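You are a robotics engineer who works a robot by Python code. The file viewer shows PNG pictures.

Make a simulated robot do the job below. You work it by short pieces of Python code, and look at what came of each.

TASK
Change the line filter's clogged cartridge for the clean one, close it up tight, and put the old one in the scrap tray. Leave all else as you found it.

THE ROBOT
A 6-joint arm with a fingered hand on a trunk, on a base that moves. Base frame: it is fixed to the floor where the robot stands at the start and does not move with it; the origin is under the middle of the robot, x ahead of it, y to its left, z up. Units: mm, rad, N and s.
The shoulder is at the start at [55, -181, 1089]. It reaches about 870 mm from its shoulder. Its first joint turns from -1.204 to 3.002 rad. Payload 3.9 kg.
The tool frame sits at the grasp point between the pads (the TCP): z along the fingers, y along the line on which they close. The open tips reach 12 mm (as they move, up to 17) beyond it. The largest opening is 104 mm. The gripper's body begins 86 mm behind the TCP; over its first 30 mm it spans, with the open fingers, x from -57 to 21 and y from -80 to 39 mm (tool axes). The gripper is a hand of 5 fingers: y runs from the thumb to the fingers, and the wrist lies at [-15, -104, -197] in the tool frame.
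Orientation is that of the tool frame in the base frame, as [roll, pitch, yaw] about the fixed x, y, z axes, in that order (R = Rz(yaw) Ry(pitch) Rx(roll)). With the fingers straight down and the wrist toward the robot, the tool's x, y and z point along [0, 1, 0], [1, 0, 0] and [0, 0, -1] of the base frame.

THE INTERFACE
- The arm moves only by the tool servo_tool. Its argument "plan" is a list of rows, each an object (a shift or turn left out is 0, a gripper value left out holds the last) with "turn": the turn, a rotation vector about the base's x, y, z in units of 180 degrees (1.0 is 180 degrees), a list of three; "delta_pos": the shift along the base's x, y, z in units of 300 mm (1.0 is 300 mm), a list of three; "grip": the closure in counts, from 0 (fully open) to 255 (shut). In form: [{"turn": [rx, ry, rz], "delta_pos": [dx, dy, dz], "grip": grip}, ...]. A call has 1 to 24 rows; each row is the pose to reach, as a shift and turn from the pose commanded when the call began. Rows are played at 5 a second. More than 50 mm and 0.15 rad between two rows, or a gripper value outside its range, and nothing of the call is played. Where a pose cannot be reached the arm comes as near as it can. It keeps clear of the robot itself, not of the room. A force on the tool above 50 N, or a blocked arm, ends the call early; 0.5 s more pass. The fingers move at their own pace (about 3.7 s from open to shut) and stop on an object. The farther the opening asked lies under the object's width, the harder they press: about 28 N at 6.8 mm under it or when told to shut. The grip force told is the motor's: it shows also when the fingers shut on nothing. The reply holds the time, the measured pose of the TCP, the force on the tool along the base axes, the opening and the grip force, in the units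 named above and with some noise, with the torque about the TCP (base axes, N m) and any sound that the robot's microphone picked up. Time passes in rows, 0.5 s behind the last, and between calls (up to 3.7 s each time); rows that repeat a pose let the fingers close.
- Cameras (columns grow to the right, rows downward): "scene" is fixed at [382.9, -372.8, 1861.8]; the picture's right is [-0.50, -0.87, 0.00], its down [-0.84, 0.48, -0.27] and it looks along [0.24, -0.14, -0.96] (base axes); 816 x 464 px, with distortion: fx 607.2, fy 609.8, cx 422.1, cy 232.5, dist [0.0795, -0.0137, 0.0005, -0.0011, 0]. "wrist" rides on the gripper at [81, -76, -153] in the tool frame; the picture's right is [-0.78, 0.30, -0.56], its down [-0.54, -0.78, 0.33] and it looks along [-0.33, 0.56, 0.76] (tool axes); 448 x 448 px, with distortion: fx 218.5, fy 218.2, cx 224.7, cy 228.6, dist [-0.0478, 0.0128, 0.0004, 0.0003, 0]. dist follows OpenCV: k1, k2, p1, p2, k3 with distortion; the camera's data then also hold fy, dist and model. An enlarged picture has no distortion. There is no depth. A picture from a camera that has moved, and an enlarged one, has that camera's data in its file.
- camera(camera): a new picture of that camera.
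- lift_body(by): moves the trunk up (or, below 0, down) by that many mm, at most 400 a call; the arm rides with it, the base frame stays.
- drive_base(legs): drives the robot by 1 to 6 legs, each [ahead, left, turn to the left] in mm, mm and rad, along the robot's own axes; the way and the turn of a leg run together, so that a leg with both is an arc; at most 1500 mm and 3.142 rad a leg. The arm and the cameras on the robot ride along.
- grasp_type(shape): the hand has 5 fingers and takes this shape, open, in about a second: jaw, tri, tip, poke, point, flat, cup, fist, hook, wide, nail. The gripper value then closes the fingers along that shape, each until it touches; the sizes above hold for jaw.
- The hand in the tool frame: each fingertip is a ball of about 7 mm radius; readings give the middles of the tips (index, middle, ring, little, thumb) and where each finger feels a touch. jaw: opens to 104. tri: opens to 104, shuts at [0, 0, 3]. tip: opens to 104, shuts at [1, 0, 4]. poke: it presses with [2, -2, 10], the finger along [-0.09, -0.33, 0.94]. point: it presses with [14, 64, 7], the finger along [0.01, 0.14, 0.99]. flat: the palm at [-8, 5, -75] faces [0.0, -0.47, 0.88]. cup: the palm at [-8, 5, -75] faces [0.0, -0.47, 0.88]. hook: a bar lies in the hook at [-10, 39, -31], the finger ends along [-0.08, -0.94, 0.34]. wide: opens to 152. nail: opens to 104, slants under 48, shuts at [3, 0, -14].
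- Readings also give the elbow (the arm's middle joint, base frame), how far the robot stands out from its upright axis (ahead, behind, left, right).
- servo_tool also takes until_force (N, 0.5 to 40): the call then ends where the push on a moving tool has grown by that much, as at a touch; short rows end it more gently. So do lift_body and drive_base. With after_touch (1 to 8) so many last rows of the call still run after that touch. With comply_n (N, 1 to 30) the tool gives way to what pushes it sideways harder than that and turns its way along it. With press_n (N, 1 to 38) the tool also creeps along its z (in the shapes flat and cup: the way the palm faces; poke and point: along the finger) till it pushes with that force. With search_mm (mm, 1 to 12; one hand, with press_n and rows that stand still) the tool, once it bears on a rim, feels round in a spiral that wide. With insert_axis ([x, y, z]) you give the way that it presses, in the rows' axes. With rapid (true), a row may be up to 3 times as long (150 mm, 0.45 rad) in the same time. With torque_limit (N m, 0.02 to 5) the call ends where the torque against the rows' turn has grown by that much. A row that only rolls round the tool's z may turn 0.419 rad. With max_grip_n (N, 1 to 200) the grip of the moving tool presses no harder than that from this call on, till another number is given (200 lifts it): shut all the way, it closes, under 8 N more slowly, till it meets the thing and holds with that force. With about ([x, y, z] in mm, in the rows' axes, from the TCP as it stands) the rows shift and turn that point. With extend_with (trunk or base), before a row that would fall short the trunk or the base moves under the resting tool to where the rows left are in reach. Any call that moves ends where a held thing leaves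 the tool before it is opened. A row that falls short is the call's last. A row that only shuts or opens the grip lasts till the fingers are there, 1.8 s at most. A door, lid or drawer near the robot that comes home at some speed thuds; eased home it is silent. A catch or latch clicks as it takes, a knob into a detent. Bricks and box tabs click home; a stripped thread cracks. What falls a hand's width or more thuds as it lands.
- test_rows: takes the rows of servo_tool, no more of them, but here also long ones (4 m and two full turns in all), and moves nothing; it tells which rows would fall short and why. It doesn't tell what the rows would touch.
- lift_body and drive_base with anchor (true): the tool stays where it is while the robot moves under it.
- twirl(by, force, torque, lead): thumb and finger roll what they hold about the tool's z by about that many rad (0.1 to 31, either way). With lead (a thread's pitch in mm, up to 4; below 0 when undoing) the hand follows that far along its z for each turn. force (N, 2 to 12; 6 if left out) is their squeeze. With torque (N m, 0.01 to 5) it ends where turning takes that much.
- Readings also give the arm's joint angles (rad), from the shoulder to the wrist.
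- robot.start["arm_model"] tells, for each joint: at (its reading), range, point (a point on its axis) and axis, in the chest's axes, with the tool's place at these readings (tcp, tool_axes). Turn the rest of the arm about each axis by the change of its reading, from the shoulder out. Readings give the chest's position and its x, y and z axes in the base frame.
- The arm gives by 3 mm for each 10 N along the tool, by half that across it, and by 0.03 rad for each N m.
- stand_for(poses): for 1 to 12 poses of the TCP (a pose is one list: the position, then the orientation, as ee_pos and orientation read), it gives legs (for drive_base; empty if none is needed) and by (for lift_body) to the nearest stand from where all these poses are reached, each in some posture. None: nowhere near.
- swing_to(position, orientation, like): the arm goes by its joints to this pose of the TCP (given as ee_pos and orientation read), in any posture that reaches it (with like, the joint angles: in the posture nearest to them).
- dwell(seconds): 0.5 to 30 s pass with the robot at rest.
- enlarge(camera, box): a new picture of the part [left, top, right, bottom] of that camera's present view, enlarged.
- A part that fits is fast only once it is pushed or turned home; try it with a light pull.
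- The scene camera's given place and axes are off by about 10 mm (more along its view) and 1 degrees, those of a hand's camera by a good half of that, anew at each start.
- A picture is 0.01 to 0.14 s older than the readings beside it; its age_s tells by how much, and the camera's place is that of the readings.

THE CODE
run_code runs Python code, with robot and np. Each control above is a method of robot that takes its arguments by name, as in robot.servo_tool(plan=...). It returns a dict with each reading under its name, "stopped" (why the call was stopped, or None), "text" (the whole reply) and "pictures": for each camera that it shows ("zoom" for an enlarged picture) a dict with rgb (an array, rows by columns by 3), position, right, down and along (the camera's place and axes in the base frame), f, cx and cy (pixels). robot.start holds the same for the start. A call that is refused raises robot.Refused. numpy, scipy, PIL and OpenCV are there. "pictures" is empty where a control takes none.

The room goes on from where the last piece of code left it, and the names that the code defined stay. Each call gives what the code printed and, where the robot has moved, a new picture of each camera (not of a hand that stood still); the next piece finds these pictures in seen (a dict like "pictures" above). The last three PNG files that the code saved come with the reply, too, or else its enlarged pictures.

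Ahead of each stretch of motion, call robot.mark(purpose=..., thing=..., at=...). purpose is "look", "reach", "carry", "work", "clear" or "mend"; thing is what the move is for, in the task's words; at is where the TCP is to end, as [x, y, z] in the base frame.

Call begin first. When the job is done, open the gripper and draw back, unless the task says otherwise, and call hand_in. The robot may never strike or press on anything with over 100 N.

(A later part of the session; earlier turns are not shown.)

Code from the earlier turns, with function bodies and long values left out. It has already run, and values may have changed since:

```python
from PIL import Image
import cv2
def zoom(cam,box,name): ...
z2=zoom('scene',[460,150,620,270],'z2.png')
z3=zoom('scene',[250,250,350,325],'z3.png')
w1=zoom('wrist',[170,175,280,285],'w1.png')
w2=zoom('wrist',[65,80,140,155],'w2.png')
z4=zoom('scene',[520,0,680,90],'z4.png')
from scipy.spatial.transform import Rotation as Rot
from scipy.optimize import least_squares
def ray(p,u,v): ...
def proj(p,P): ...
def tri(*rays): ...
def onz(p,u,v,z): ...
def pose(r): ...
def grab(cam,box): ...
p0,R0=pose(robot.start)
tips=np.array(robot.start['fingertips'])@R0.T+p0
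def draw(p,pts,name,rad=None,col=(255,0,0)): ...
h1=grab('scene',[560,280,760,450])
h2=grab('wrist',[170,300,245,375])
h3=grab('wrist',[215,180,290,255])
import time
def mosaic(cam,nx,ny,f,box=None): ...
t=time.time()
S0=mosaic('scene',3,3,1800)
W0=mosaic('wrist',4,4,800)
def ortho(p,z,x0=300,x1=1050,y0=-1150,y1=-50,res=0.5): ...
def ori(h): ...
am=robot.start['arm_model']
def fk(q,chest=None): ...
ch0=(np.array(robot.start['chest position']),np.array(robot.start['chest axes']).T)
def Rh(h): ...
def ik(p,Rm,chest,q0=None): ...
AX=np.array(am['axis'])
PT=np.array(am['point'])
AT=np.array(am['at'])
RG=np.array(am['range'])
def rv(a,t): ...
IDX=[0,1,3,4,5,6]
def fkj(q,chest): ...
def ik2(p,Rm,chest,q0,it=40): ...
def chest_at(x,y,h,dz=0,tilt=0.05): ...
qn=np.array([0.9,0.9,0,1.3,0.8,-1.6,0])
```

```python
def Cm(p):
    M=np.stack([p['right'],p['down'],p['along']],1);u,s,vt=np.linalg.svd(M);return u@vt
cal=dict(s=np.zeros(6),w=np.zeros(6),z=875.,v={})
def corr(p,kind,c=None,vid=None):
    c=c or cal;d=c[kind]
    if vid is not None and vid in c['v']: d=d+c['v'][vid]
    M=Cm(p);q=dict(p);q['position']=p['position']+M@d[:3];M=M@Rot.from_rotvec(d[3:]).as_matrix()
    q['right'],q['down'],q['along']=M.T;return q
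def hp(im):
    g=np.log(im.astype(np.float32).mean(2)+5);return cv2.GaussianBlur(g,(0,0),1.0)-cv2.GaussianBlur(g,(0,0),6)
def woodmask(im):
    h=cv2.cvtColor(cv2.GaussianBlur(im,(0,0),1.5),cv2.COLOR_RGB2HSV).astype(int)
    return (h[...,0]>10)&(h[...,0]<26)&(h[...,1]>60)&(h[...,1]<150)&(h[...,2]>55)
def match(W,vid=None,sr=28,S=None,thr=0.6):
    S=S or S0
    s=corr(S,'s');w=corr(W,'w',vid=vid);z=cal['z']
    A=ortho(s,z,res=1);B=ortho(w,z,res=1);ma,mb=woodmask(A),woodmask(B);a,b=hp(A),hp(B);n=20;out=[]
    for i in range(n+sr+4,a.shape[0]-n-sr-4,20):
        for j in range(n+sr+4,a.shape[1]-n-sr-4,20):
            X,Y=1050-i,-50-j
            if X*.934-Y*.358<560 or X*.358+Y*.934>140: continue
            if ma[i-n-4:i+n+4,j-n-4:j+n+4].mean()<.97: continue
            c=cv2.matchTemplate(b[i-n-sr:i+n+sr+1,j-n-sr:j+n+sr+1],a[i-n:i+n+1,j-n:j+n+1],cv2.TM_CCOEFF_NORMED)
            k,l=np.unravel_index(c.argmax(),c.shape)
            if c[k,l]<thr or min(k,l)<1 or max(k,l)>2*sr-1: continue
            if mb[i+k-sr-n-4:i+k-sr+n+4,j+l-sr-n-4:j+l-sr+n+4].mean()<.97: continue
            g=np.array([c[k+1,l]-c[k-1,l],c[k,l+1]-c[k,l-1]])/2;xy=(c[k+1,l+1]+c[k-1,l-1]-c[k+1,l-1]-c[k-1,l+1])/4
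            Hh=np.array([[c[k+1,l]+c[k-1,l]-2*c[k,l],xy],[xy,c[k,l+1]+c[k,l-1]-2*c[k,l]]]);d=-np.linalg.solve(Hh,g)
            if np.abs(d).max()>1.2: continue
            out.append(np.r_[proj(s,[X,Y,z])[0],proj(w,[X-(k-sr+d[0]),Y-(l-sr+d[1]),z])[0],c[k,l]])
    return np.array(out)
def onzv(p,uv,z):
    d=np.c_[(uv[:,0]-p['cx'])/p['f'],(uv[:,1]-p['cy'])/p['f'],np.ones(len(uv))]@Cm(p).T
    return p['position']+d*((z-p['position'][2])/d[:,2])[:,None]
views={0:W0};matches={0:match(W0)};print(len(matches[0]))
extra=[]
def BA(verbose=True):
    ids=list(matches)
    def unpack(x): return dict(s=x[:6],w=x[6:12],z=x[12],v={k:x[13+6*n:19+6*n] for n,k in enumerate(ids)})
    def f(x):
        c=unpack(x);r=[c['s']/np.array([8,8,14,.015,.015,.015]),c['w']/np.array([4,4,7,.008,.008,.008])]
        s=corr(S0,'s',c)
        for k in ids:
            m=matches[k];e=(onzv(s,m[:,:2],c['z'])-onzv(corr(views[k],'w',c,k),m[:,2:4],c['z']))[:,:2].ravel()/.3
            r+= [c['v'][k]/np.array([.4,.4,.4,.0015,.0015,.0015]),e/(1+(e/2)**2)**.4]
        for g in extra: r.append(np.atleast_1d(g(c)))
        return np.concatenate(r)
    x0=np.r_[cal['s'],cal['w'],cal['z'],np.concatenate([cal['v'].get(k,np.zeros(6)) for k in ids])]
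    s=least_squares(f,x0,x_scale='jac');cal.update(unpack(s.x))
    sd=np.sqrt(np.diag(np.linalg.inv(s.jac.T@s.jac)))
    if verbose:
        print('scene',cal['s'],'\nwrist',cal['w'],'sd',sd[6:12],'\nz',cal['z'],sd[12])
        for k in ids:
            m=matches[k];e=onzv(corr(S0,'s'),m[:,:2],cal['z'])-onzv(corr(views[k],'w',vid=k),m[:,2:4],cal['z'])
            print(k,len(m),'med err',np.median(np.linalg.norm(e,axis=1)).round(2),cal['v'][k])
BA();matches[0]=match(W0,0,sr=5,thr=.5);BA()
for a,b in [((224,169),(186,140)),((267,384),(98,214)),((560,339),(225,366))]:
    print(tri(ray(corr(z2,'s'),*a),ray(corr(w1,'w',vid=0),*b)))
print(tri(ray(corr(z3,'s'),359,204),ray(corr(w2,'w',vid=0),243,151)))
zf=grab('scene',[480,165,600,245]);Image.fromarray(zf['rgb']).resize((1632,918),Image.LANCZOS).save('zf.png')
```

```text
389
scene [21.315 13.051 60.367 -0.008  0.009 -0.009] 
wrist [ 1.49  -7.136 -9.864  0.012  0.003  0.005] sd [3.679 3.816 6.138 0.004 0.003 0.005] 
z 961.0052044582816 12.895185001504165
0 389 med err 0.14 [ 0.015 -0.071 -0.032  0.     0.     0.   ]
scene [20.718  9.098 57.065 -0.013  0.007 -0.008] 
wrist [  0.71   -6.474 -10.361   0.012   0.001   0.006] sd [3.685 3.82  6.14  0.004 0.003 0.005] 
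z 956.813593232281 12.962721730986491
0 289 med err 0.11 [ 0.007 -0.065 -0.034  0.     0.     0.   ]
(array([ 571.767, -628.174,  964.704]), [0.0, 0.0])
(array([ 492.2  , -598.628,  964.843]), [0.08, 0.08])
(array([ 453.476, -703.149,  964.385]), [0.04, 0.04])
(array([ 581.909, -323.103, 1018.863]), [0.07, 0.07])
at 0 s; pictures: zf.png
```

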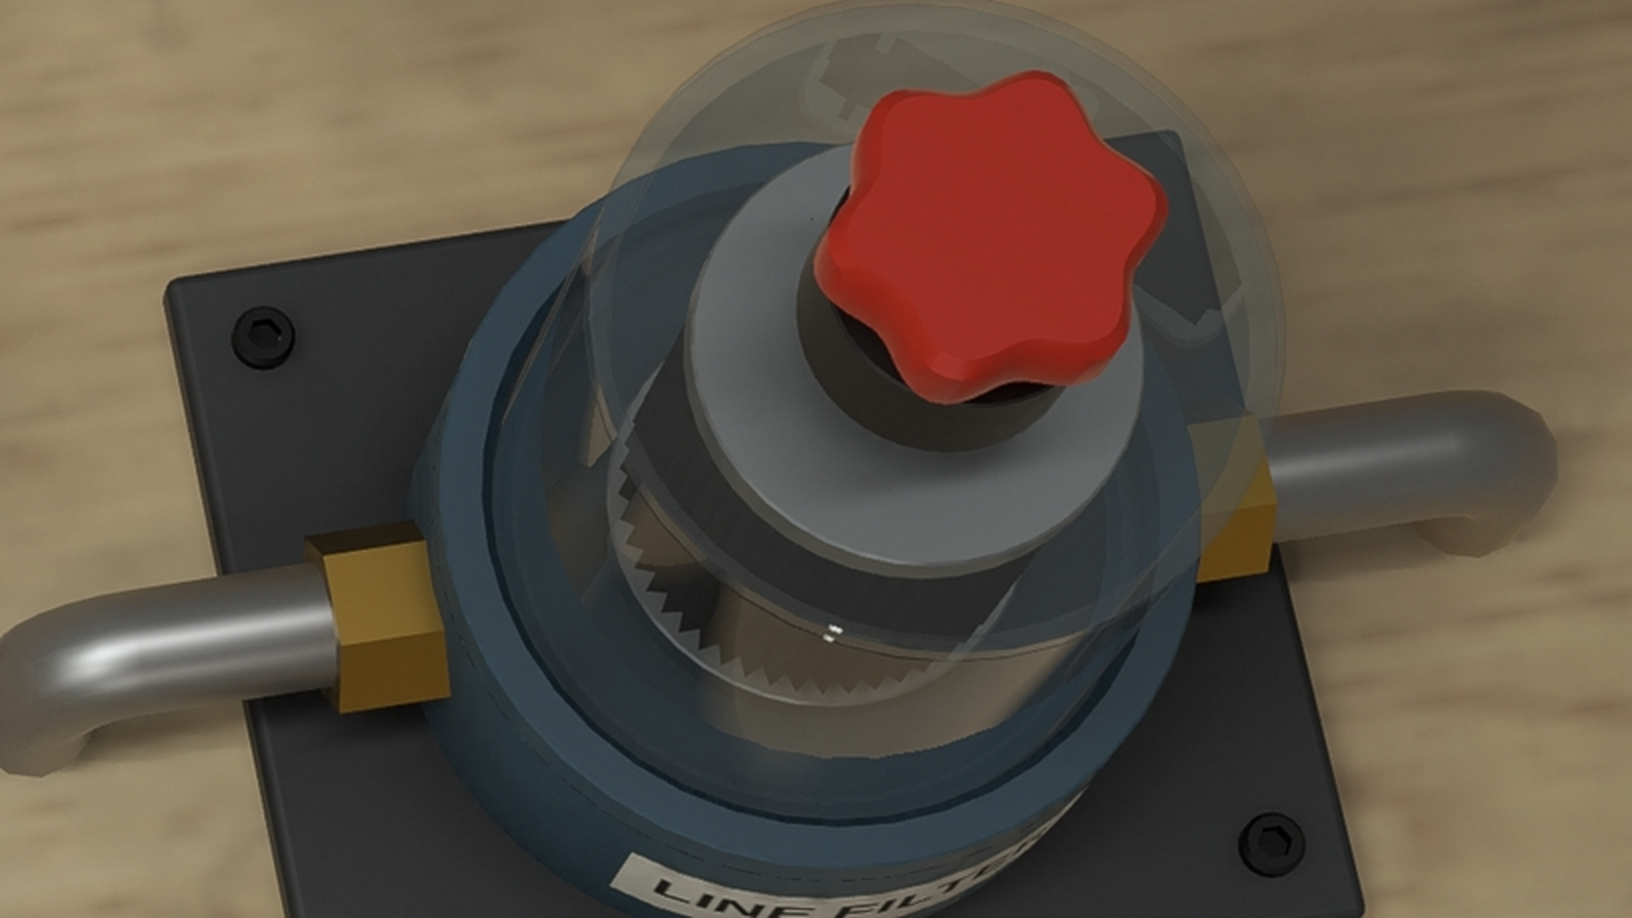

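```python
def BA(verbose=True):
    ids=list(matches)
    def unpack(x): return dict(s=x[:6],w=x[6:12],z=x[12],v={k:x[13+6*n:19+6*n] for n,k in enumerate(ids)})
    def f(x):
        c=unpack(x);r=[c['s']/np.array([8,8,14,.015,.015,.015]),c['w']/np.array([4,4,7,.008,.008,.008])]
        s=corr(S0,'s',c);sc=980/(s['position'][2]-c['z'])
        for k in ids:
            m=matches[k];e=(onzv(s,m[:,:2],c['z'])-onzv(corr(views[k],'w',c,k),m[:,2:4],c['z']))[:,:2].ravel()*sc/.3
            r+= [c['v'][k]/np.array([.4,.4,.4,.0015,.0015,.0015]),e/(1+(e/2)**2)**.4]
        for g in extra: r.append(np.atleast_1d(g(c)))
        return np.concatenate(r)
    x0=np.r_[cal['s'],cal['w'],cal['z'],np.concatenate([cal['v'].get(k,np.zeros(6)) for k in ids])]
    s=least_squares(f,x0,x_scale='jac');cal.update(unpack(s.x))
    sd=np.sqrt(np.diag(np.linalg.inv(s.jac.T@s.jac)))
    if verbose:
        print('scene',cal['s'],'\nwrist',cal['w'],'sd',sd[6:12],'\nz',cal['z'],sd[12])
        for k in ids:
            m=matches[k];e=onzv(corr(S0,'s'),m[:,:2],cal['z'])-onzv(corr(views[k],'w',vid=k),m[:,2:4],cal['z'])
            print(k,len(m),'med err',np.median(np.linalg.norm(e,axis=1)).round(2),cal['v'][k])
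cal.update(s=np.zeros(6),w=np.zeros(6),z=875.,v={});BA()
def geom():
    sc=[tri(ray(corr(z2,'s'),*a),ray(corr(w1,'w',vid=0),*b))[0] for a,b in [((224,169),(186,140)),((267,384),(98,214)),((560,339),(225,366))]]
    F=(sc[0]+sc[2])/2;print('screws',*sc,'centre',F)
    sp=tri(ray(corr(z3,'s'),359,204),ray(corr(w2,'w',vid=0),243,151))[0];print('spare top',sp,'dia',np.linalg.norm(onz(corr(z3,'s'),239,205,sp[2])-onz(corr(z3,'s'),479,205,sp[2])))
    s=corr(zf,'s')
    for nm,(u,v),(ul,ur) in [('knob top',(997,222),(822,1168)),('bowl top',(936,325),(588,1285)),('old top',(916,350),(690,1143)),('boss bottom',(938,311),(797,1079)),('rim',(821,510),(440,1202))]:
        X,e=tri(ray(s,u/2,v/2),(F,np.array([0,0,1.])));print(nm,X,e,'dia',np.linalg.norm(onz(s,ul/2,v/2,X[2])-onz(s,ur/2,v/2,X[2])))
        if nm=='knob top':
            L=np.array([onz(s,a/2,b/2,X[2]-2) for a,b in [(895,92),(1045,72),(1167,205),(1110,362),(945,385),(822,250)]]);c=L.mean(0)
            print(' lobes',np.arctan2(L[:,1]-c[1],L[:,0]-c[0]),np.linalg.norm(L-c,axis=1),'valley',np.linalg.norm(onz(s,970/2,94/2,X[2]-2)-c))
    return F,sp
F,SP=geom()
for uv in [(215,310),(672,248),(130,0),(612,0)]: print(onz(corr(z4,'s'),*uv,cal['z']+35))
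for uv in [(200,352),(648,293)]: print(onz(corr(z4,'s'),*uv,cal['z']))
```

```text
scene [  3.944 -10.709  10.931  -0.011   0.007  -0.01 ] 
wrist [-2.251  0.268 -5.972  0.013  0.001  0.005] sd [3.689 3.837 6.146 0.004 0.003 0.005] 
z 894.8772616209346 13.360690913872476
0 289 med err 0.11 [-0.023  0.003 -0.02   0.     0.     0.   ]
screws [ 612.788 -648.693  903.861] [ 522.628 -615.306  904.008] [ 478.928 -733.733  903.479] centre [ 545.858 -691.213  903.67 ]
spare top [ 623.741 -303.217  965.149] dia 57.51550143513305
knob top [ 546.091 -691.097 1056.824] [0.26, 0.26] dia 41.87780490031231
 lobes [ 0.072 -0.847 -1.944 -3.02   2.274  1.198] [20.808 21.192 20.973 21.286 21.462 21.621] valley 17.289726221916016
bowl top [ 545.783 -691.251 1019.447] [0.08, 0.08] dia 87.94120557897917
old top [ 545.949 -691.168 1008.973] [0.1, 0.1] dia 57.812192385046956
boss bottom [ 546.118 -691.083 1023.64 ] [0.29, 0.29] dia 35.42121066281298
rim [ 545.432 -691.424  942.569] [0.48, 0.48] dia 104.20091526357575
[ 750.932 -865.33   929.877]
[  696.192 -1011.764   929.877]
[ 864.962 -904.182  929.877]
[  784.942 -1048.775   929.877]
[ 753.418 -870.347  894.877]
[  697.305 -1018.223   894.877]
at 0 s; pictures: none, as the robot has not moved
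```

```python
rng=np.random.default_rng(0)
def allik(p,Rm,ch,n=25):
    out=[]
    for _ in range(n):
        q0=RG[:,0]+rng.random(7)*(RG[:,1]-RG[:,0]);s=ik2(np.array(p,float),Rm,ch,q0,60)
        if s[1]<1 and np.trace(fkj(s[0],ch)[1]@Rm.T)>2.9 and not any(np.abs(s[0]-o[0]).max()<.15 for o in out): out.append(s)
    return out
for b in [(50,-200,0),(20,-350,0.2),(20,-450,0.45)]:
    ch=chest_at(*b,245,0.1);print(b)
    for p,h in [([546,-691,1050],-0.5),([546,-691,1050],0),([546,-691,1050],0.5),([546,-691,1170],0),([546,-691,1170],0.5),([765,-935,960],-0.4),([624,-303,950],0.5)]:
        print('  ',p,h)
        for s in allik(p,Rh(h),ch): print('       ',s[0],round(s[2],2),round(s[3]),s[4].round())
P=[[546,-691,1050]+ori(0),[546,-691,1170]+ori(0),[546,-691,990]+ori(0),[765,-935,960]+ori(-.4),[765,-935,1020]+ori(-.4),[624,-303,950]+ori(.5)]
print(robot.stand_for(poses=P)['text'])
print(robot.stand_for(poses=P[:3]+P[5:])['text'])
```

```text
(50, -200, 0)
   [546, -691, 1050] -0.5
        [ 0.3    1.167  0.     1.574 -2.285  1.206 -2.611] 0.39 56 [ 144. -686. 1217.]
        [-0.59   2.122  0.     1.523 -1.702  0.403 -2.099] 0.44 31 [ 222. -663. 1453.]
        [ 0.266  0.899  0.     1.853  0.541 -1.411  0.696] 0.6 50 [ 153. -641. 1140.]
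        [-0.551  1.91   0.     1.886  0.734 -0.628  1.607] 0.6 59 [ 179. -693. 1408.]
   [546, -691, 1050] 0
        [-0.573  1.886  0.     1.44  -0.852  0.319  2.725] 0.28 29 [ 176. -696. 1400.]
        [ 0.26   1.195  0.     1.394 -1.848  1.029  2.95 ] 0.05 49 [ 138. -690. 1223.]
        [-0.479  1.849  0.     1.811  1.189 -0.358  0.703] 0.67 33 [ 164. -699. 1398.]
        [ 0.183  1.121  0.     1.794  1.016 -1.116  0.225] 0.72 39 [ 131. -680. 1197.]
   [546, -691, 1050] 0.5
        [ 0.372  1.075  0.     1.586  1.381 -1.275 -0.488] 0.73 47 [ 160. -673. 1195.]
        [ 0.451  1.063  0.     1.138 -1.661  1.283  2.221] 0.72 55 [ 172. -671. 1197.]
        [-0.728  1.945  0.     1.345 -0.064  0.56   1.619] 0.42 44 [ 198. -689. 1398.]
   [546, -691, 1170] 0
        [-0.155  1.843  0.     1.441 -1.145  0.715  2.948] 0.05 38 [ 140. -700. 1417.]
        [ 0.4    1.271  0.     1.846  1.194 -1.317  0.272] 0.67 23 [ 146. -698. 1254.]
        [-0.024  1.775  0.     1.859  1.494 -0.783  0.404] 0.65 24 [ 127. -705. 1401.]
        [ 0.516  1.274  0.     1.429 -1.829  1.302  3.002] 0.0 38 [ 155. -698. 1262.]
   [546, -691, 1170] 0.5
        [ 0.621  1.144  0.     1.624  1.438 -1.517 -0.375] 0.49 40 [ 183. -683. 1234.]
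        [-0.361  1.915  0.     1.289 -0.497  0.832  2.027] 0.65 46 [ 165. -693. 1425.]
        [-0.326  2.157  0.     1.491  2.722 -0.699 -0.9  ] 0.14 27 [ 192. -657. 1492.]
        [ 0.709  1.122  0.     1.178 -1.72   1.535  2.351] 0.47 50 [ 196. -680. 1238.]
   [765, -935, 960] -0.4
   [624, -303, 950] 0.5
        [ 0.525  0.113  0.     1.51  -2.724  1.362  2.66 ] 0.14 102 [ 252. -420. 1050.]
        [ 0.519 -0.218  0.     1.618  0.081 -1.46  -0.454] 0.18 102 [ 248. -311. 1054.]
(20, -350, 0.2)
   [546, -691, 1050] -0.5
        [ 0.135  0.842  0.     2.117  0.362 -1.633  1.   ] 0.37 36 [ 181. -756. 1119.]
        [-0.466  1.783  0.     2.164  0.625 -1.026  1.83 ] 0.35 43 [ 220. -825. 1381.]
        [ 0.155  1.274  0.     1.89  -2.379  1.366 -2.116] 0.48 42 [ 192. -824. 1243.]
        [-0.499  2.186  0.     1.849 -2.08   0.681 -1.43 ] 0.38 43 [ 277. -758. 1479.]
   [546, -691, 1050] 0
   [546, -691, 1050] 0.5
   [546, -691, 1170] 0
   [546, -691, 1170] 0.5
   [765, -935, 960] -0.4
   [624, -303, 950] 0.5
        [ 0.572 -0.323  0.     1.474 -0.141 -1.325 -0.254] 0.08 104 [ 240. -385. 1071.]
(20, -450, 0.45)
   [546, -691, 1050] -0.5
   [546, -691, 1050] 0
   [546, -691, 1050] 0.5
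   [546, -691, 1170] 0
   [546, -691, 1170] 0.5
   [765, -935, 960] -0.4
        [ 0.851  0.862  0.     0.505  0.498 -0.848  0.159] 0.47 17 [ 396. -750. 1201.]
        [ 1.187  0.833  0.     0.066  0.385 -0.673 -0.03 ] 0.03 17 [ 431. -725. 1261.]
   [624, -303, 950] 0.5
        [ 0.566 -0.243  0.     1.481 -0.213 -1.304 -0.024] 0.16 104 [ 254. -451. 1063.]
legs: [[0.0, -600.0, 0.0], [0.0, 0.0, 0.524]]
by: 0.0
legs: [[75.0, -150.0, 0.0]]
by: 100.0
at 0 s; pictures: scene, wrist
```

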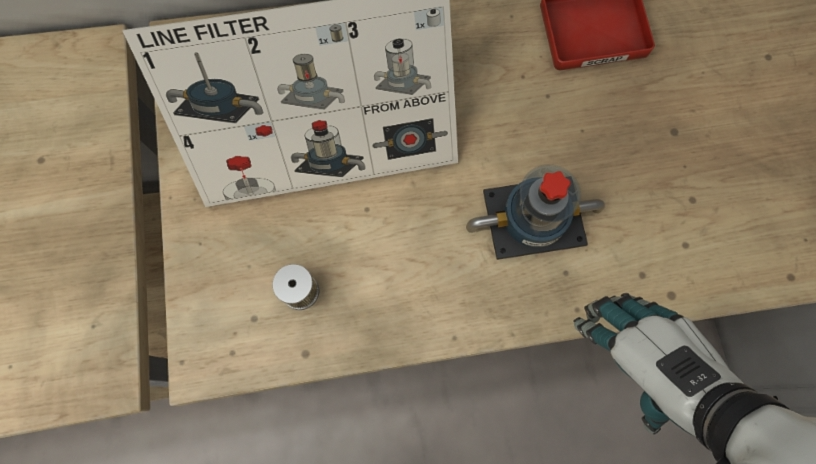

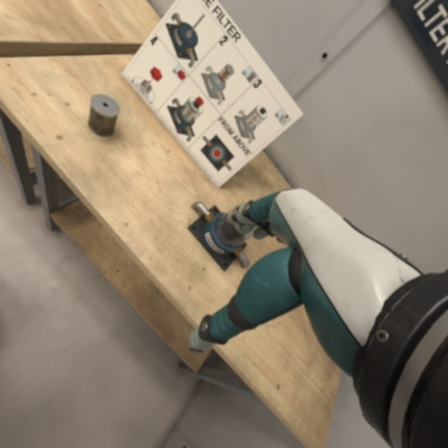

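```python
qn=np.array([0.6,0.4,0,1.5,0.6,-1.6,0])
def score(p,h,ch):
    s=ik2(np.array(p,float),Rh(h),ch,qn,30)
    return (min(s[2]*200,s[3]) if s[1]<1 else -s[1])
res=[];t=time.time()
for ed in (340,380,430):
  for y in (-100,-200,-500,-600,-700,-800,-900):
    x=(545-ed+y*.358)/.934
    for h in ((-0.5,-0.35,-0.2) if y>-300 else (0.2,0.35,0.5,0.65,0.8,0.95)):
        ch=chest_at(x,y,h,240,0.1)
        hs=np.arange(-1.0,1.6,0.25);sc=np.array([score([546,-691,1050],hh,ch) for hh in hs]);hi=np.array([score([546,-691,1170],hh,ch) for hh in hs])
        w=[min(sc[i-1:i+2].min(),hi[i]) for i in range(1,len(hs)-1)];i=int(np.argmax(w))
        sp=max((score([624,-303,950],hh,ch),hh) for hh in (0.2,.5,.8,1.1));tr=max((min(score([760,-935,z],hh,ch) for z in (955,1010)),hh) for hh in (-.5,-.2,.1))
        res.append((round(w[i]),hs[i+1],round(sp[0]),sp[1],round(tr[0]),tr[1],ed,round(x),y,h))
print(time.time()-t)
for r_ in res:
    if r_[0]>15 and (r_[2]>10 or r_[4]>0): print(*r_)
```

```text
16.081470489501953
60 0.0 15 0.8 -167 -0.5 340 181 -100 -0.35
32 0.5 42 0.8 -152 -0.2 340 181 -100 -0.2
49 1.0 -33 1.1 35 -0.5 340 28 -500 0.2
24 1.0 6 1.1 52 -0.5 340 -10 -600 0.35
18 1.25 35 1.1 60 -0.5 340 -10 -600 0.5
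16 -0.25 -93 1.1 26 -0.2 340 -49 -700 0.35
40 1.25 -25 0.8 58 -0.5 340 -49 -700 0.65
17 1.25 -107 0.8 38 -0.2 340 -87 -800 0.65
54 1.25 -86 0.8 50 -0.2 340 -87 -800 0.8
17 0.25 -62 0.8 39 -0.5 340 -87 -800 0.95
56 1.25 -154 0.8 19 0.1 340 -125 -900 0.95
51 -0.25 27 1.1 -194 -0.5 380 138 -100 -0.35
48 0.25 53 0.8 -178 -0.2 380 138 -100 -0.2
55 0.25 11 1.1 -135 -0.5 380 100 -200 -0.2
35 1.25 33 1.1 -14 -0.5 380 -15 -500 0.35
45 1.25 29 0.8 7 -0.5 380 -53 -600 0.5
55 1.25 -51 0.8 9 -0.2 380 -92 -700 0.65
61 -0.25 29 1.1 -230 -0.5 430 85 -100 -0.35
64 -0.25 55 0.8 -210 0.1 430 85 -100 -0.2
43 0.0 19 1.1 -174 -0.5 430 46 -200 -0.2
55 1.0 36 0.8 -68 -0.2 430 -69 -500 0.35
at 0 s; pictures: none, as the robot has not moved
```

```python
q=np.array(robot.start['joint angles'])
for dz in range(0,241,40):
    ch=(ch0[0]+[0,0,dz],ch0[1]);s=ik2(p0,R0,ch,q);q=s[0];print(dz,q,round(s[1],1),round(s[3]),np.sign(np.linalg.det(fkj(q,ch)[2])))
print('low sign',np.sign(np.linalg.det(fkj(qn,ch)[2])))
for b in [(85,-100,-0.2),(80,-150,-0.15),(70,-200,-0.1),(50,-250,-0.05)]:
    ch=chest_at(*b,230,0.12);print(b)
    for z in (990,1050,1170): print('  ',z,[round(score([546,-691,z],h,ch)) for h in (-.9,-.6,-.3,0,.3,.6,.9,1.2)])
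    print('   spare',[round(score([624,-303,950],h,ch)) for h in (0,.3,.6,.9,1.2)])
```

```text
0 [ 0.903  1.931  0.     1.512  1.928 -1.678 -0.054] 0.1 34 1.0
40 [ 1.309  1.492  0.     1.64   1.525 -2.007  0.077] 28.4 21 -1.0
80 [ 1.216  1.497  0.     1.719  1.549 -2.007  0.152] 68.9 20 -1.0
120 [ 1.158  1.453  0.     1.808  1.539 -2.007  0.235] 105.5 14 -1.0
160 [ 1.078  1.411  0.     1.869  1.523 -2.007  0.286] 132.1 9 -1.0
200 [ 0.964  1.369  0.     1.857  1.499 -2.007  0.268] 142.5 4 -1.0
240 [ 0.55   1.616  0.     1.681  1.729 -1.643  0.082] 125.8 21 1.0
low sign -1.0
(85, -100, -0.2)
   990 [91, 86, 80, 71, 59, 40, -10, -35]
   1050 [84, 78, 73, 67, 60, 46, 7, -28]
   1170 [39, 52, 63, 62, 48, 23, 10, -27]
   spare [10, 28, 45, 58, 38]
(80, -150, -0.15)
   990 [87, 81, 76, 72, 67, 60, 46, 15]
   1050 [71, 71, 65, 63, 62, 60, 39, 6]
   1170 [17, 35, 56, 56, 57, 30, -6, -49]
   spare [-23, 11, 29, 44, 40]
(70, -200, -0.1)
   990 [84, 77, 71, 68, 67, 65, 61, 30]
   1050 [54, 65, 59, 56, 58, 60, 54, 11]
   1170 [-1, 19, 49, 48, 51, 46, 9, -46]
   spare [-66, -14, 14, 29, 40]
(50, -250, -0.05)
   990 [74, 78, 71, 68, 67, 68, 67, 40]
   1050 [42, 63, 59, 56, 57, 60, 64, 22]
   1170 [-18, 2, 30, 47, 49, 54, 21, -28]
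   spare [-93, -45, 3, 19, 31]
at 0 s; pictures: none, as the robot has not moved
```

```python
robot.mark(purpose='reach',thing='red knob of the line filter',at=[546,-691,1050])
r=robot.drive_base(legs=[[92,-130,-0.16]]);print(r['text'])
views[1]=mosaic('wrist',3,3,700)
r=robot.lift_body(by=215);print(r['text'])
views[2]=mosaic('wrist',4,4,800)
for k in (1,2): matches[k]=match(views[k],sr=14)
BA();F,SP=geom()
```

```text
time: 1.9
ee_pos: [300.9, -764.9, 1206.8]
orientation: [-3.141, -0.002, 1.415]
ft_force: [0.3, 0.4, -0.2]
torque: [0.01, 0.0, 0.03]
width: 104.0
grasp_force: 0.1
shape: jaw
fingertips: [[5.9, 58.2, 2.6], [-11.8, 59.1, 3.8], [-27.9, 59.3, -0.1], [-43.0, 56.9, -18.9], [-0.1, -59.4, 1.5]]
joint angles: [0.909, 1.936, 0.0, 1.531, 1.93, -1.677, -0.038]
elbow: [1.7, -625.8, 1195.1]
trunk travel left (down, up): [-201.0, 256.0]
robot x, y, heading: [81.8, -142.8, -0.153]
stands out: [391.0, 320.0, 284.0, 646.0]
chest position: [97.9, -148.2, 1095.3]
chest axes: [[0.9732, -0.153, -0.1716], [0.1562, 0.9877, 0.0052], [0.1687, -0.0319, 0.9852]]
time: 5.2
ee_pos: [300.5, -766.2, 1422.2]
orientation: [-3.139, -0.008, 1.416]
ft_force: [0.1, 0.5, 0.2]
torque: [0.02, 0.04, 0.03]
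width: 104.0
grasp_force: 0.0
shape: jaw
fingertips: [[5.9, 58.2, 2.6], [-11.8, 59.1, 3.8], [-27.9, 59.3, -0.1], [-43.0, 56.9, -18.9], [-0.1, -59.4, 1.5]]
joint angles: [0.515, 2.03, 0.0, 1.477, 2.042, -1.48, -0.084]
elbow: [-25.0, -605.1, 1458.0]
trunk travel left (down, up): [-416.0, 41.0]
robot x, y, heading: [81.8, -142.7, -0.153]
stands out: [390.0, 320.0, 284.0, 646.0]
chest position: [52.8, -142.9, 1313.5]
chest axes: [[0.9877, -0.1562, -0.0048], [0.1562, 0.9877, 0.0047], [0.004, -0.0054, 1.0]]
scene [ 3.036 -6.662 11.912 -0.005  0.009 -0.007] 
wrist [-2.279 -1.054 -5.638  0.01   0.004  0.006] sd [3.388 3.037 5.176 0.002 0.002 0.003] 
z 897.0073437508273 5.448293883375383
0 289 med err 0.11 [ 0.045 -0.011 -0.225  0.002  0.001  0.   ]
1 386 med err 0.09 [ 0.013  0.072  0.212 -0.    -0.    -0.001]
2 558 med err 0.08 [-0.08  -0.071 -0.006 -0.002 -0.001  0.001]
screws [ 613.187 -649.607  906.115] [ 523.259 -615.98   906.206] [ 479.417 -734.052  905.66 ] centre [ 546.302 -691.83   905.888]
spare top [ 624.454 -304.999  967.195] dia 57.28713546479061
knob top [ 546.367 -691.797 1056.796] [0.07, 0.07] dia 41.882209027286876
 lobes [ 0.068 -0.851 -1.946 -3.024  2.271  1.196] [20.82  21.242 20.981 21.295 21.51  21.629] valley 17.31886640292932
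bowl top [ 546.099 -691.931 1019.902] [0.23, 0.23] dia 87.89904081731082
old top [ 546.275 -691.843 1009.579] [0.03, 0.03] dia 57.77452377264854
boss bottom [ 546.429 -691.766 1024.048] [0.14, 0.14] dia 35.40618891482131
rim [ 545.83  -692.065  944.156] [0.53, 0.53] dia 104.02543767673905
at 5 s; pictures: scene, wrist, 074_zoom.png, 075_zoom.png, 076_zoom.png
```

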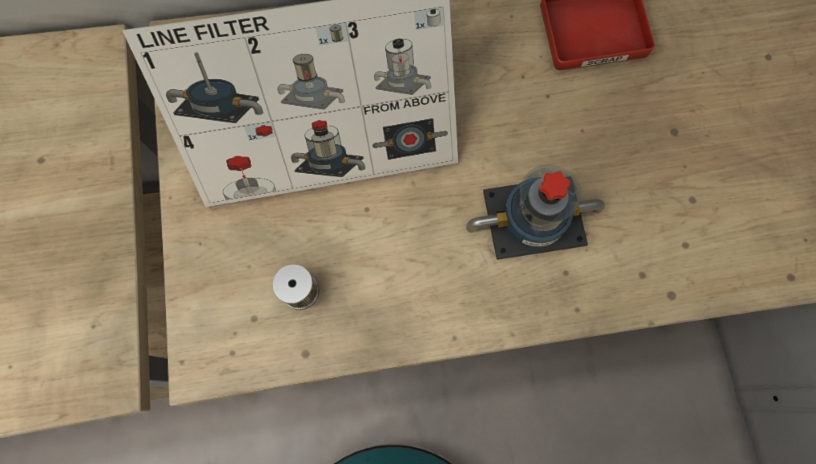

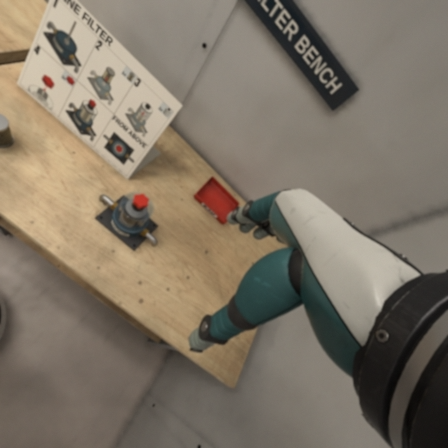

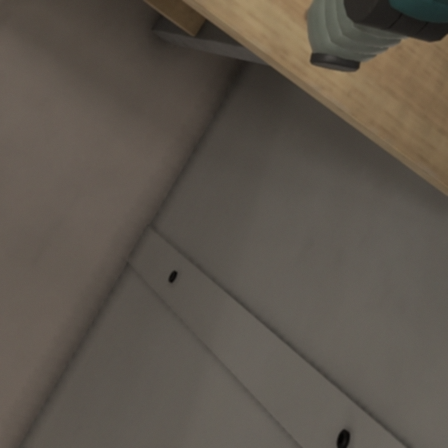

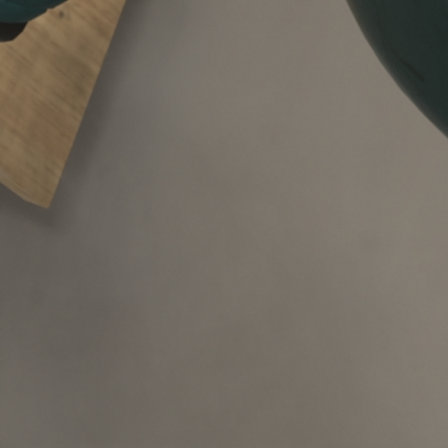

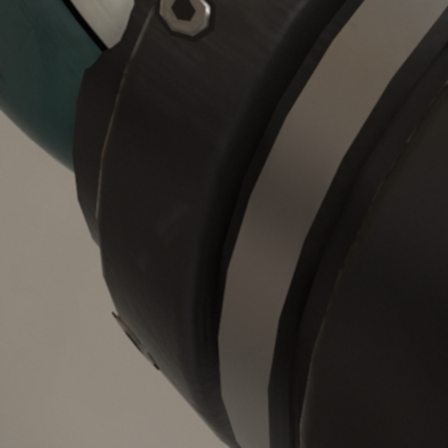

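```python
def chest(r): return (np.array(r['chest position']),np.array(r['chest axes']).T)
def brief(r):
    print('t',r['time'],'pos',r['ee_pos'],'ori',r['orientation'],'F',r['ft_force'],'T',r['torque'],'w',r['width'],'g',r['grasp_force'],'stopped',r['stopped'])
    skip=('time','ee_pos','orientation','ft_force','torque','width','grasp_force','shape','elbow','trunk travel','robot x','stands out','chest')
    for l in r['text'].split('\n'):
        if not l.startswith(skip): print('   ',l)
s=ik2(np.array([546,-692,1120.]),Rh(-0.38),chest(r),qn);print(s)
r=robot.grasp_type(shape='tip');brief(r)
r=robot.swing_to(position=[546,-692,1120],orientation=ori(-0.38),like=s[0].tolist());brief(r)
views[3]=mosaic('wrist',4,4,800);matches[3]=match(views[3],sr=10);BA();F,SP=geom()
k1=grab('wrist',[140,220,270,350]);Image.fromarray(k1['rgb']).resize((896,896),Image.LANCZOS).save('a.png')
```

```text
(array([ 0.687,  0.67 ,  0.   ,  1.598,  0.537, -1.643,  0.186]), np.float64(0.025840828965893438), np.float64(0.3642018933359832), np.float64(70.34530433666747), array([ 216.267, -555.515, 1131.771]))
t 6.2 pos [300.0, -764.7, 1422.6] ori [-3.139, -0.008, 1.416] F [1.3, 0.0, -0.1] T [0.03, -0.02, 0.0] w 97.7 g 0.1 stopped None
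    fingertips: [[0.4, 57.5, 1.5], [-9.1, -2.7, -46.0], [-25.2, -7.7, -52.7], [-36.2, -9.4, -55.5], [-0.1, -59.4, 1.5]]
    joint angles: [0.513, 2.033, 0.0, 1.477, 2.046, -1.478, -0.086]
t 10.4 pos [546.0, -692.7, 1120.3] ori [-3.138, 0.003, 1.188] F [0.1, 1.0, 0.3] T [0.01, 0.0, 0.03] w 97.7 g 0.0 stopped None
    fingertips: [[0.4, 57.5, 1.5], [-9.4, -3.0, -47.1], [-25.0, -7.3, -55.2], [-37.2, -8.5, -62.1], [0.7, -60.0, 2.7]]
    joint angles: [0.688, 0.672, 0.0, 1.613, 0.536, -1.658, 0.192]
scene [ 7.697 -8.048 12.542 -0.005  0.01  -0.003] 
wrist [ 0.095  2.15  -4.813  0.008  0.005  0.009] sd [2.851 2.216 4.145 0.001 0.001 0.002] 
z 897.0628564928488 4.8642712727093445
0 289 med err 0.11 [ 0.136 -0.201 -0.294  0.002  0.001  0.   ]
1 386 med err 0.09 [ 0.118  0.019  0.183 -0.    -0.    -0.001]
2 558 med err 0.07 [-0.014  0.083  0.05  -0.001 -0.001  0.001]
3 298 med err 0.11 [-0.239  0.12   0.045 -0.     0.001 -0.   ]
screws [ 611.317 -654.718  906.165] [ 521.554 -620.747  906.253] [ 477.254 -738.575  905.702] centre [ 544.285 -696.646  905.933]
spare top [ 623.968 -310.299  967.245] dia 57.2829144146201
knob top [ 544.315 -696.632 1056.894] [0.03, 0.03] dia 41.853518719284644
 lobes [ 0.064 -0.855 -1.95  -3.028  2.267  1.192] [20.81  21.229 20.966 21.284 21.496 21.614] valley 17.310058554100845
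bowl top [ 544.054 -696.761 1019.991] [0.26, 0.26] dia 87.84227811955336
old top [ 544.233 -696.672 1009.667] [0.06, 0.06] dia 57.737778054623696
boss bottom [ 544.384 -696.597 1024.14 ] [0.11, 0.11] dia 35.38311699249574
rim [ 543.802 -696.886  944.222] [0.54, 0.54] dia 103.96651393738591
at 13 s; pictures: scene, wrist, a.png
```

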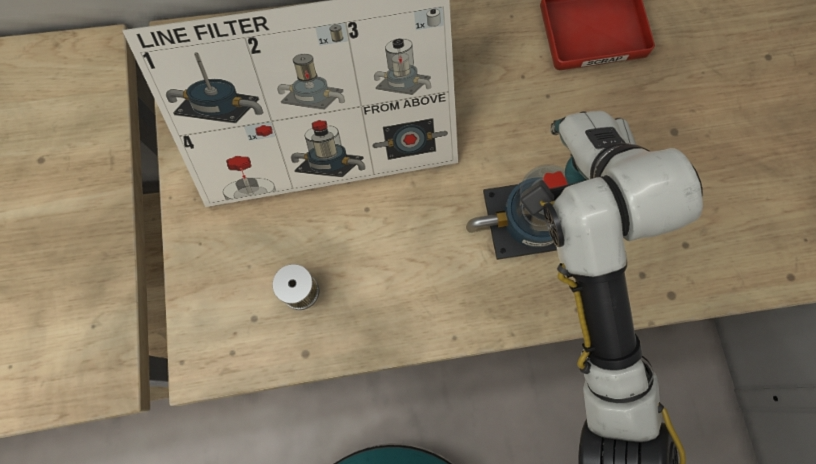

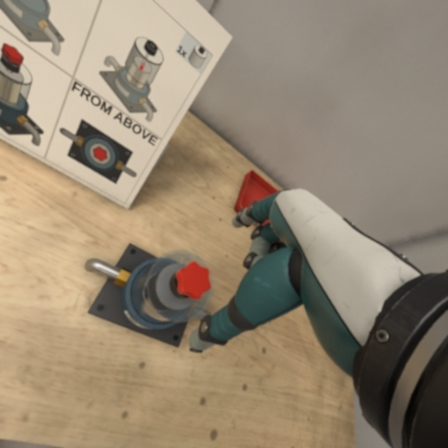

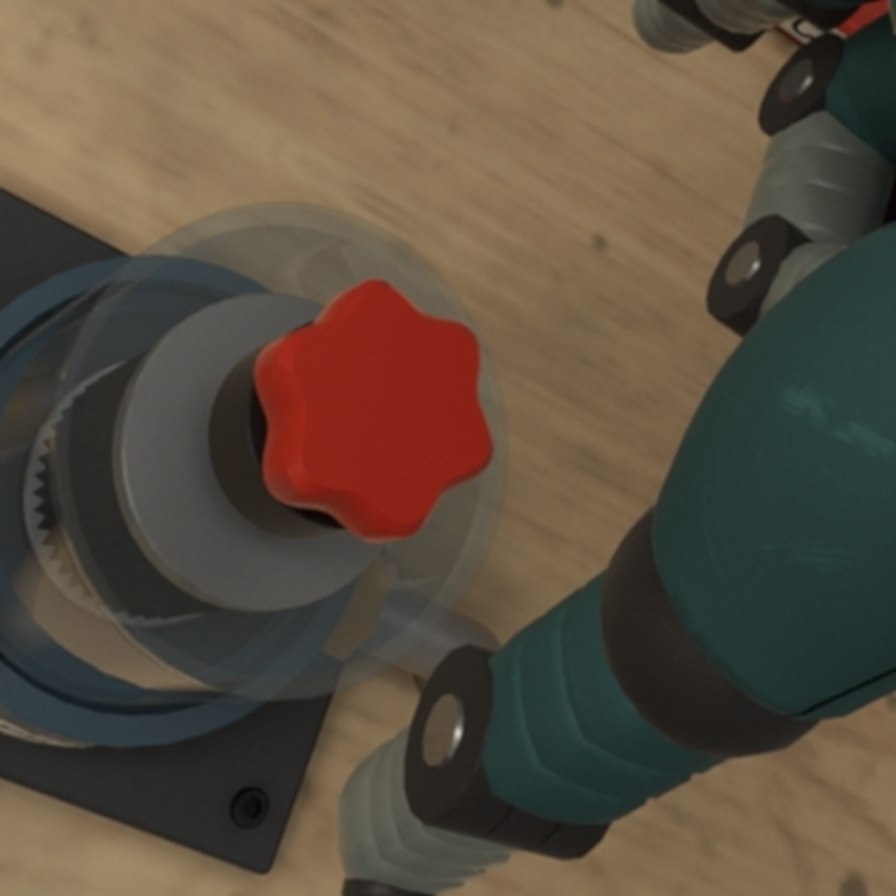

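```python
def tipsw(r):
    p,R=pose(r);return np.array(r['fingertips'])@R.T+p
def show(p,name,pts=None,rad=None,circles=(),s=2,gain=1.0):
    im=cv2.resize(np.clip(p['rgb']*gain,0,255).astype(np.uint8),None,fx=s,fy=s,interpolation=cv2.INTER_CUBIC)
    if pts is not None:
        for P,q in zip(np.atleast_2d(pts),proj(p,pts)):
            rr=3 if rad is None else int(s*rad*p['f']/((P-p['position'])@p['along']))
            cv2.circle(im,(int(round(q[0]*s+(s-1)/2)),int(round(q[1]*s+(s-1)/2))),rr,(255,255,0),1,cv2.LINE_AA)
    for c in circles:
        C,rr=c[:2];Rm=c[2] if len(c)>2 else np.eye(3)
        a=np.linspace(0,2*np.pi,61)[:-1];q=proj(p,np.array(C)+rr*np.c_[np.cos(a),np.sin(a),0*a]@Rm.T)*s+(s-1)/2
        for u in q: cv2.circle(im,(int(round(u[0])),int(round(u[1]))),1,(0,255,0),-1)
    Image.fromarray(im).save(name)
sa=grab('scene',[530,100,610,150]);wa=grab('wrist',[220,180,290,250])
show(corr(sa,'s'),'a.png',tipsw(r)[[0]],7,s=1);show(corr(wa,'w',vid=3),'b.png',tipsw(r)[[0]],7)
show(corr(h1,'s'),'c.png',tips,7,s=2)
```

```text
at 15 s; pictures: a.png, b.png, c.png
```

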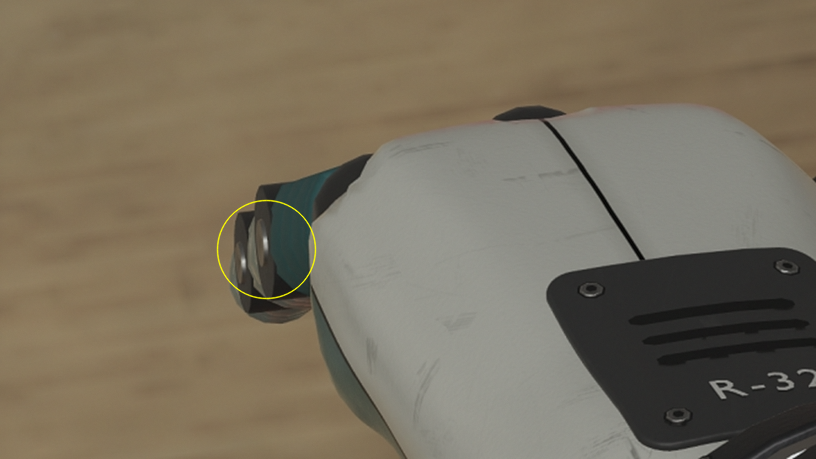

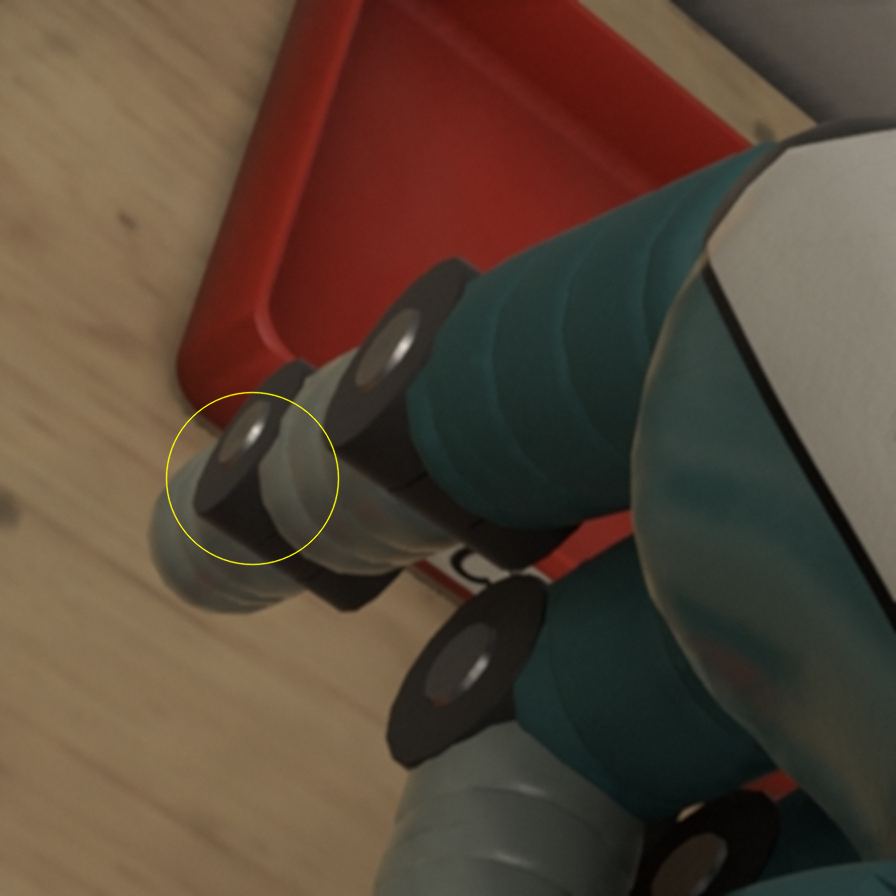

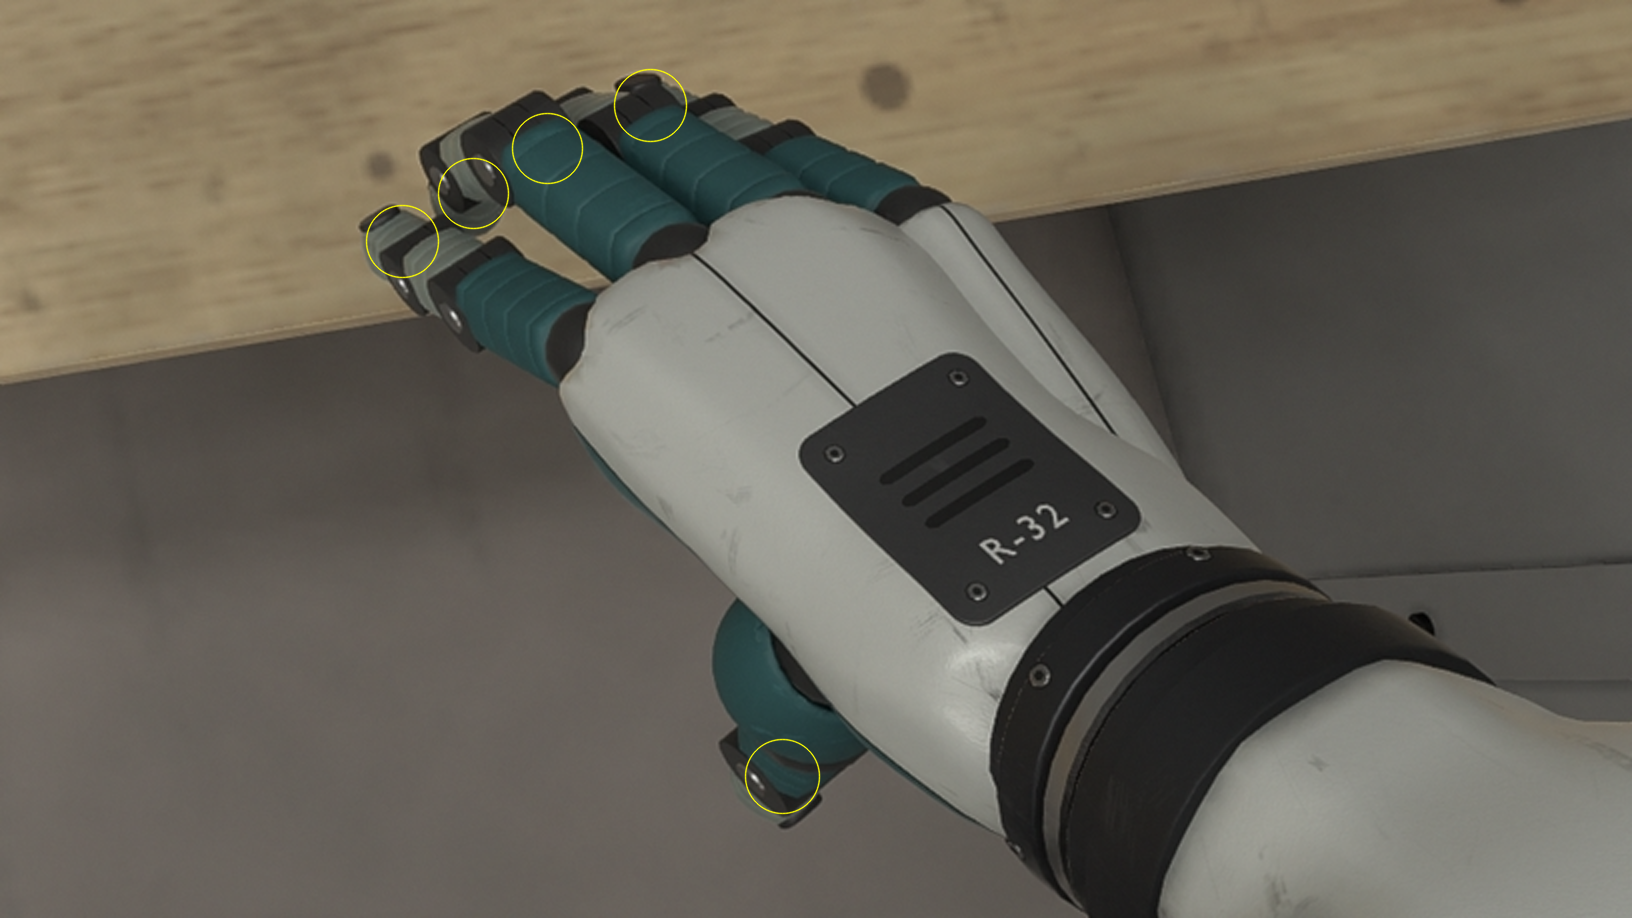

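```python
r3=r;p3,R3=pose(r)
def tipchk(c=None):
    a=tri(ray(corr(sa,'s',c),275,278),ray(corr(wa,'w',c,3),113,268))
    b=tri(ray(corr(h1,'s',c),197,119),ray(corr(h3,'w',c,0),107,232))
    d=tri(ray(corr(h1,'s',c),386,395),ray(corr(h2,'w',c,0),171,243))
    return [(R3.T@(a[0]-p3),a[1]),(R0.T@(b[0]-p0),b[1]),(R0.T@(d[0]-p0),d[1])]
for x in tipchk():print(x)
print('pins',[(R3.T@(x[0]-p3),x[1]) for x in [tri(ray(corr(sa,'s'),242,263),ray(corr(wa,'w',vid=3),122,217)),tri(ray(corr(sa,'s'),263,241),ray(corr(wa,'w',vid=3),194,175))]])
x=tri(ray(corr(h1,'s'),375.5,388),ray(corr(h2,'w',vid=0),206,156));print('thumb pin',R0.T@(x[0]-p0),x[1])
x=tri(ray(corr(h1,'s'),200,144),ray(corr(h3,'w',vid=0),116,193));print('index pin',R0.T@(x[0]-p0),x[1])
show(corr(k1,'w',vid=3),'a.png',circles=[([F[0],F[1],z],rr) for z,rr in [(1055,21),(1043,21),(1041,17.7),(1023,17.7),(1023,44),(1009.7,28.8)]],s=3,gain=1.4)
```

```text
(array([-1.532, 54.974,  6.257]), [0.01, 0.01])
(array([ 4.385, 59.082, 10.71 ]), [0.1, 0.1])
(array([  1.71 , -61.415,   3.789]), [0.58, 0.58])
pins [(array([ 7.402, 51.309, -8.979]), [0.11, 0.11]), (array([ 10.89 ,  43.927, -32.359]), [0.03, 0.03])]
thumb pin [  8.967 -53.832 -12.553] [0.16, 0.16]
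index pin [14.114 51.064 -7.896] [0.18, 0.18]
at 15 s; pictures: a.png
```

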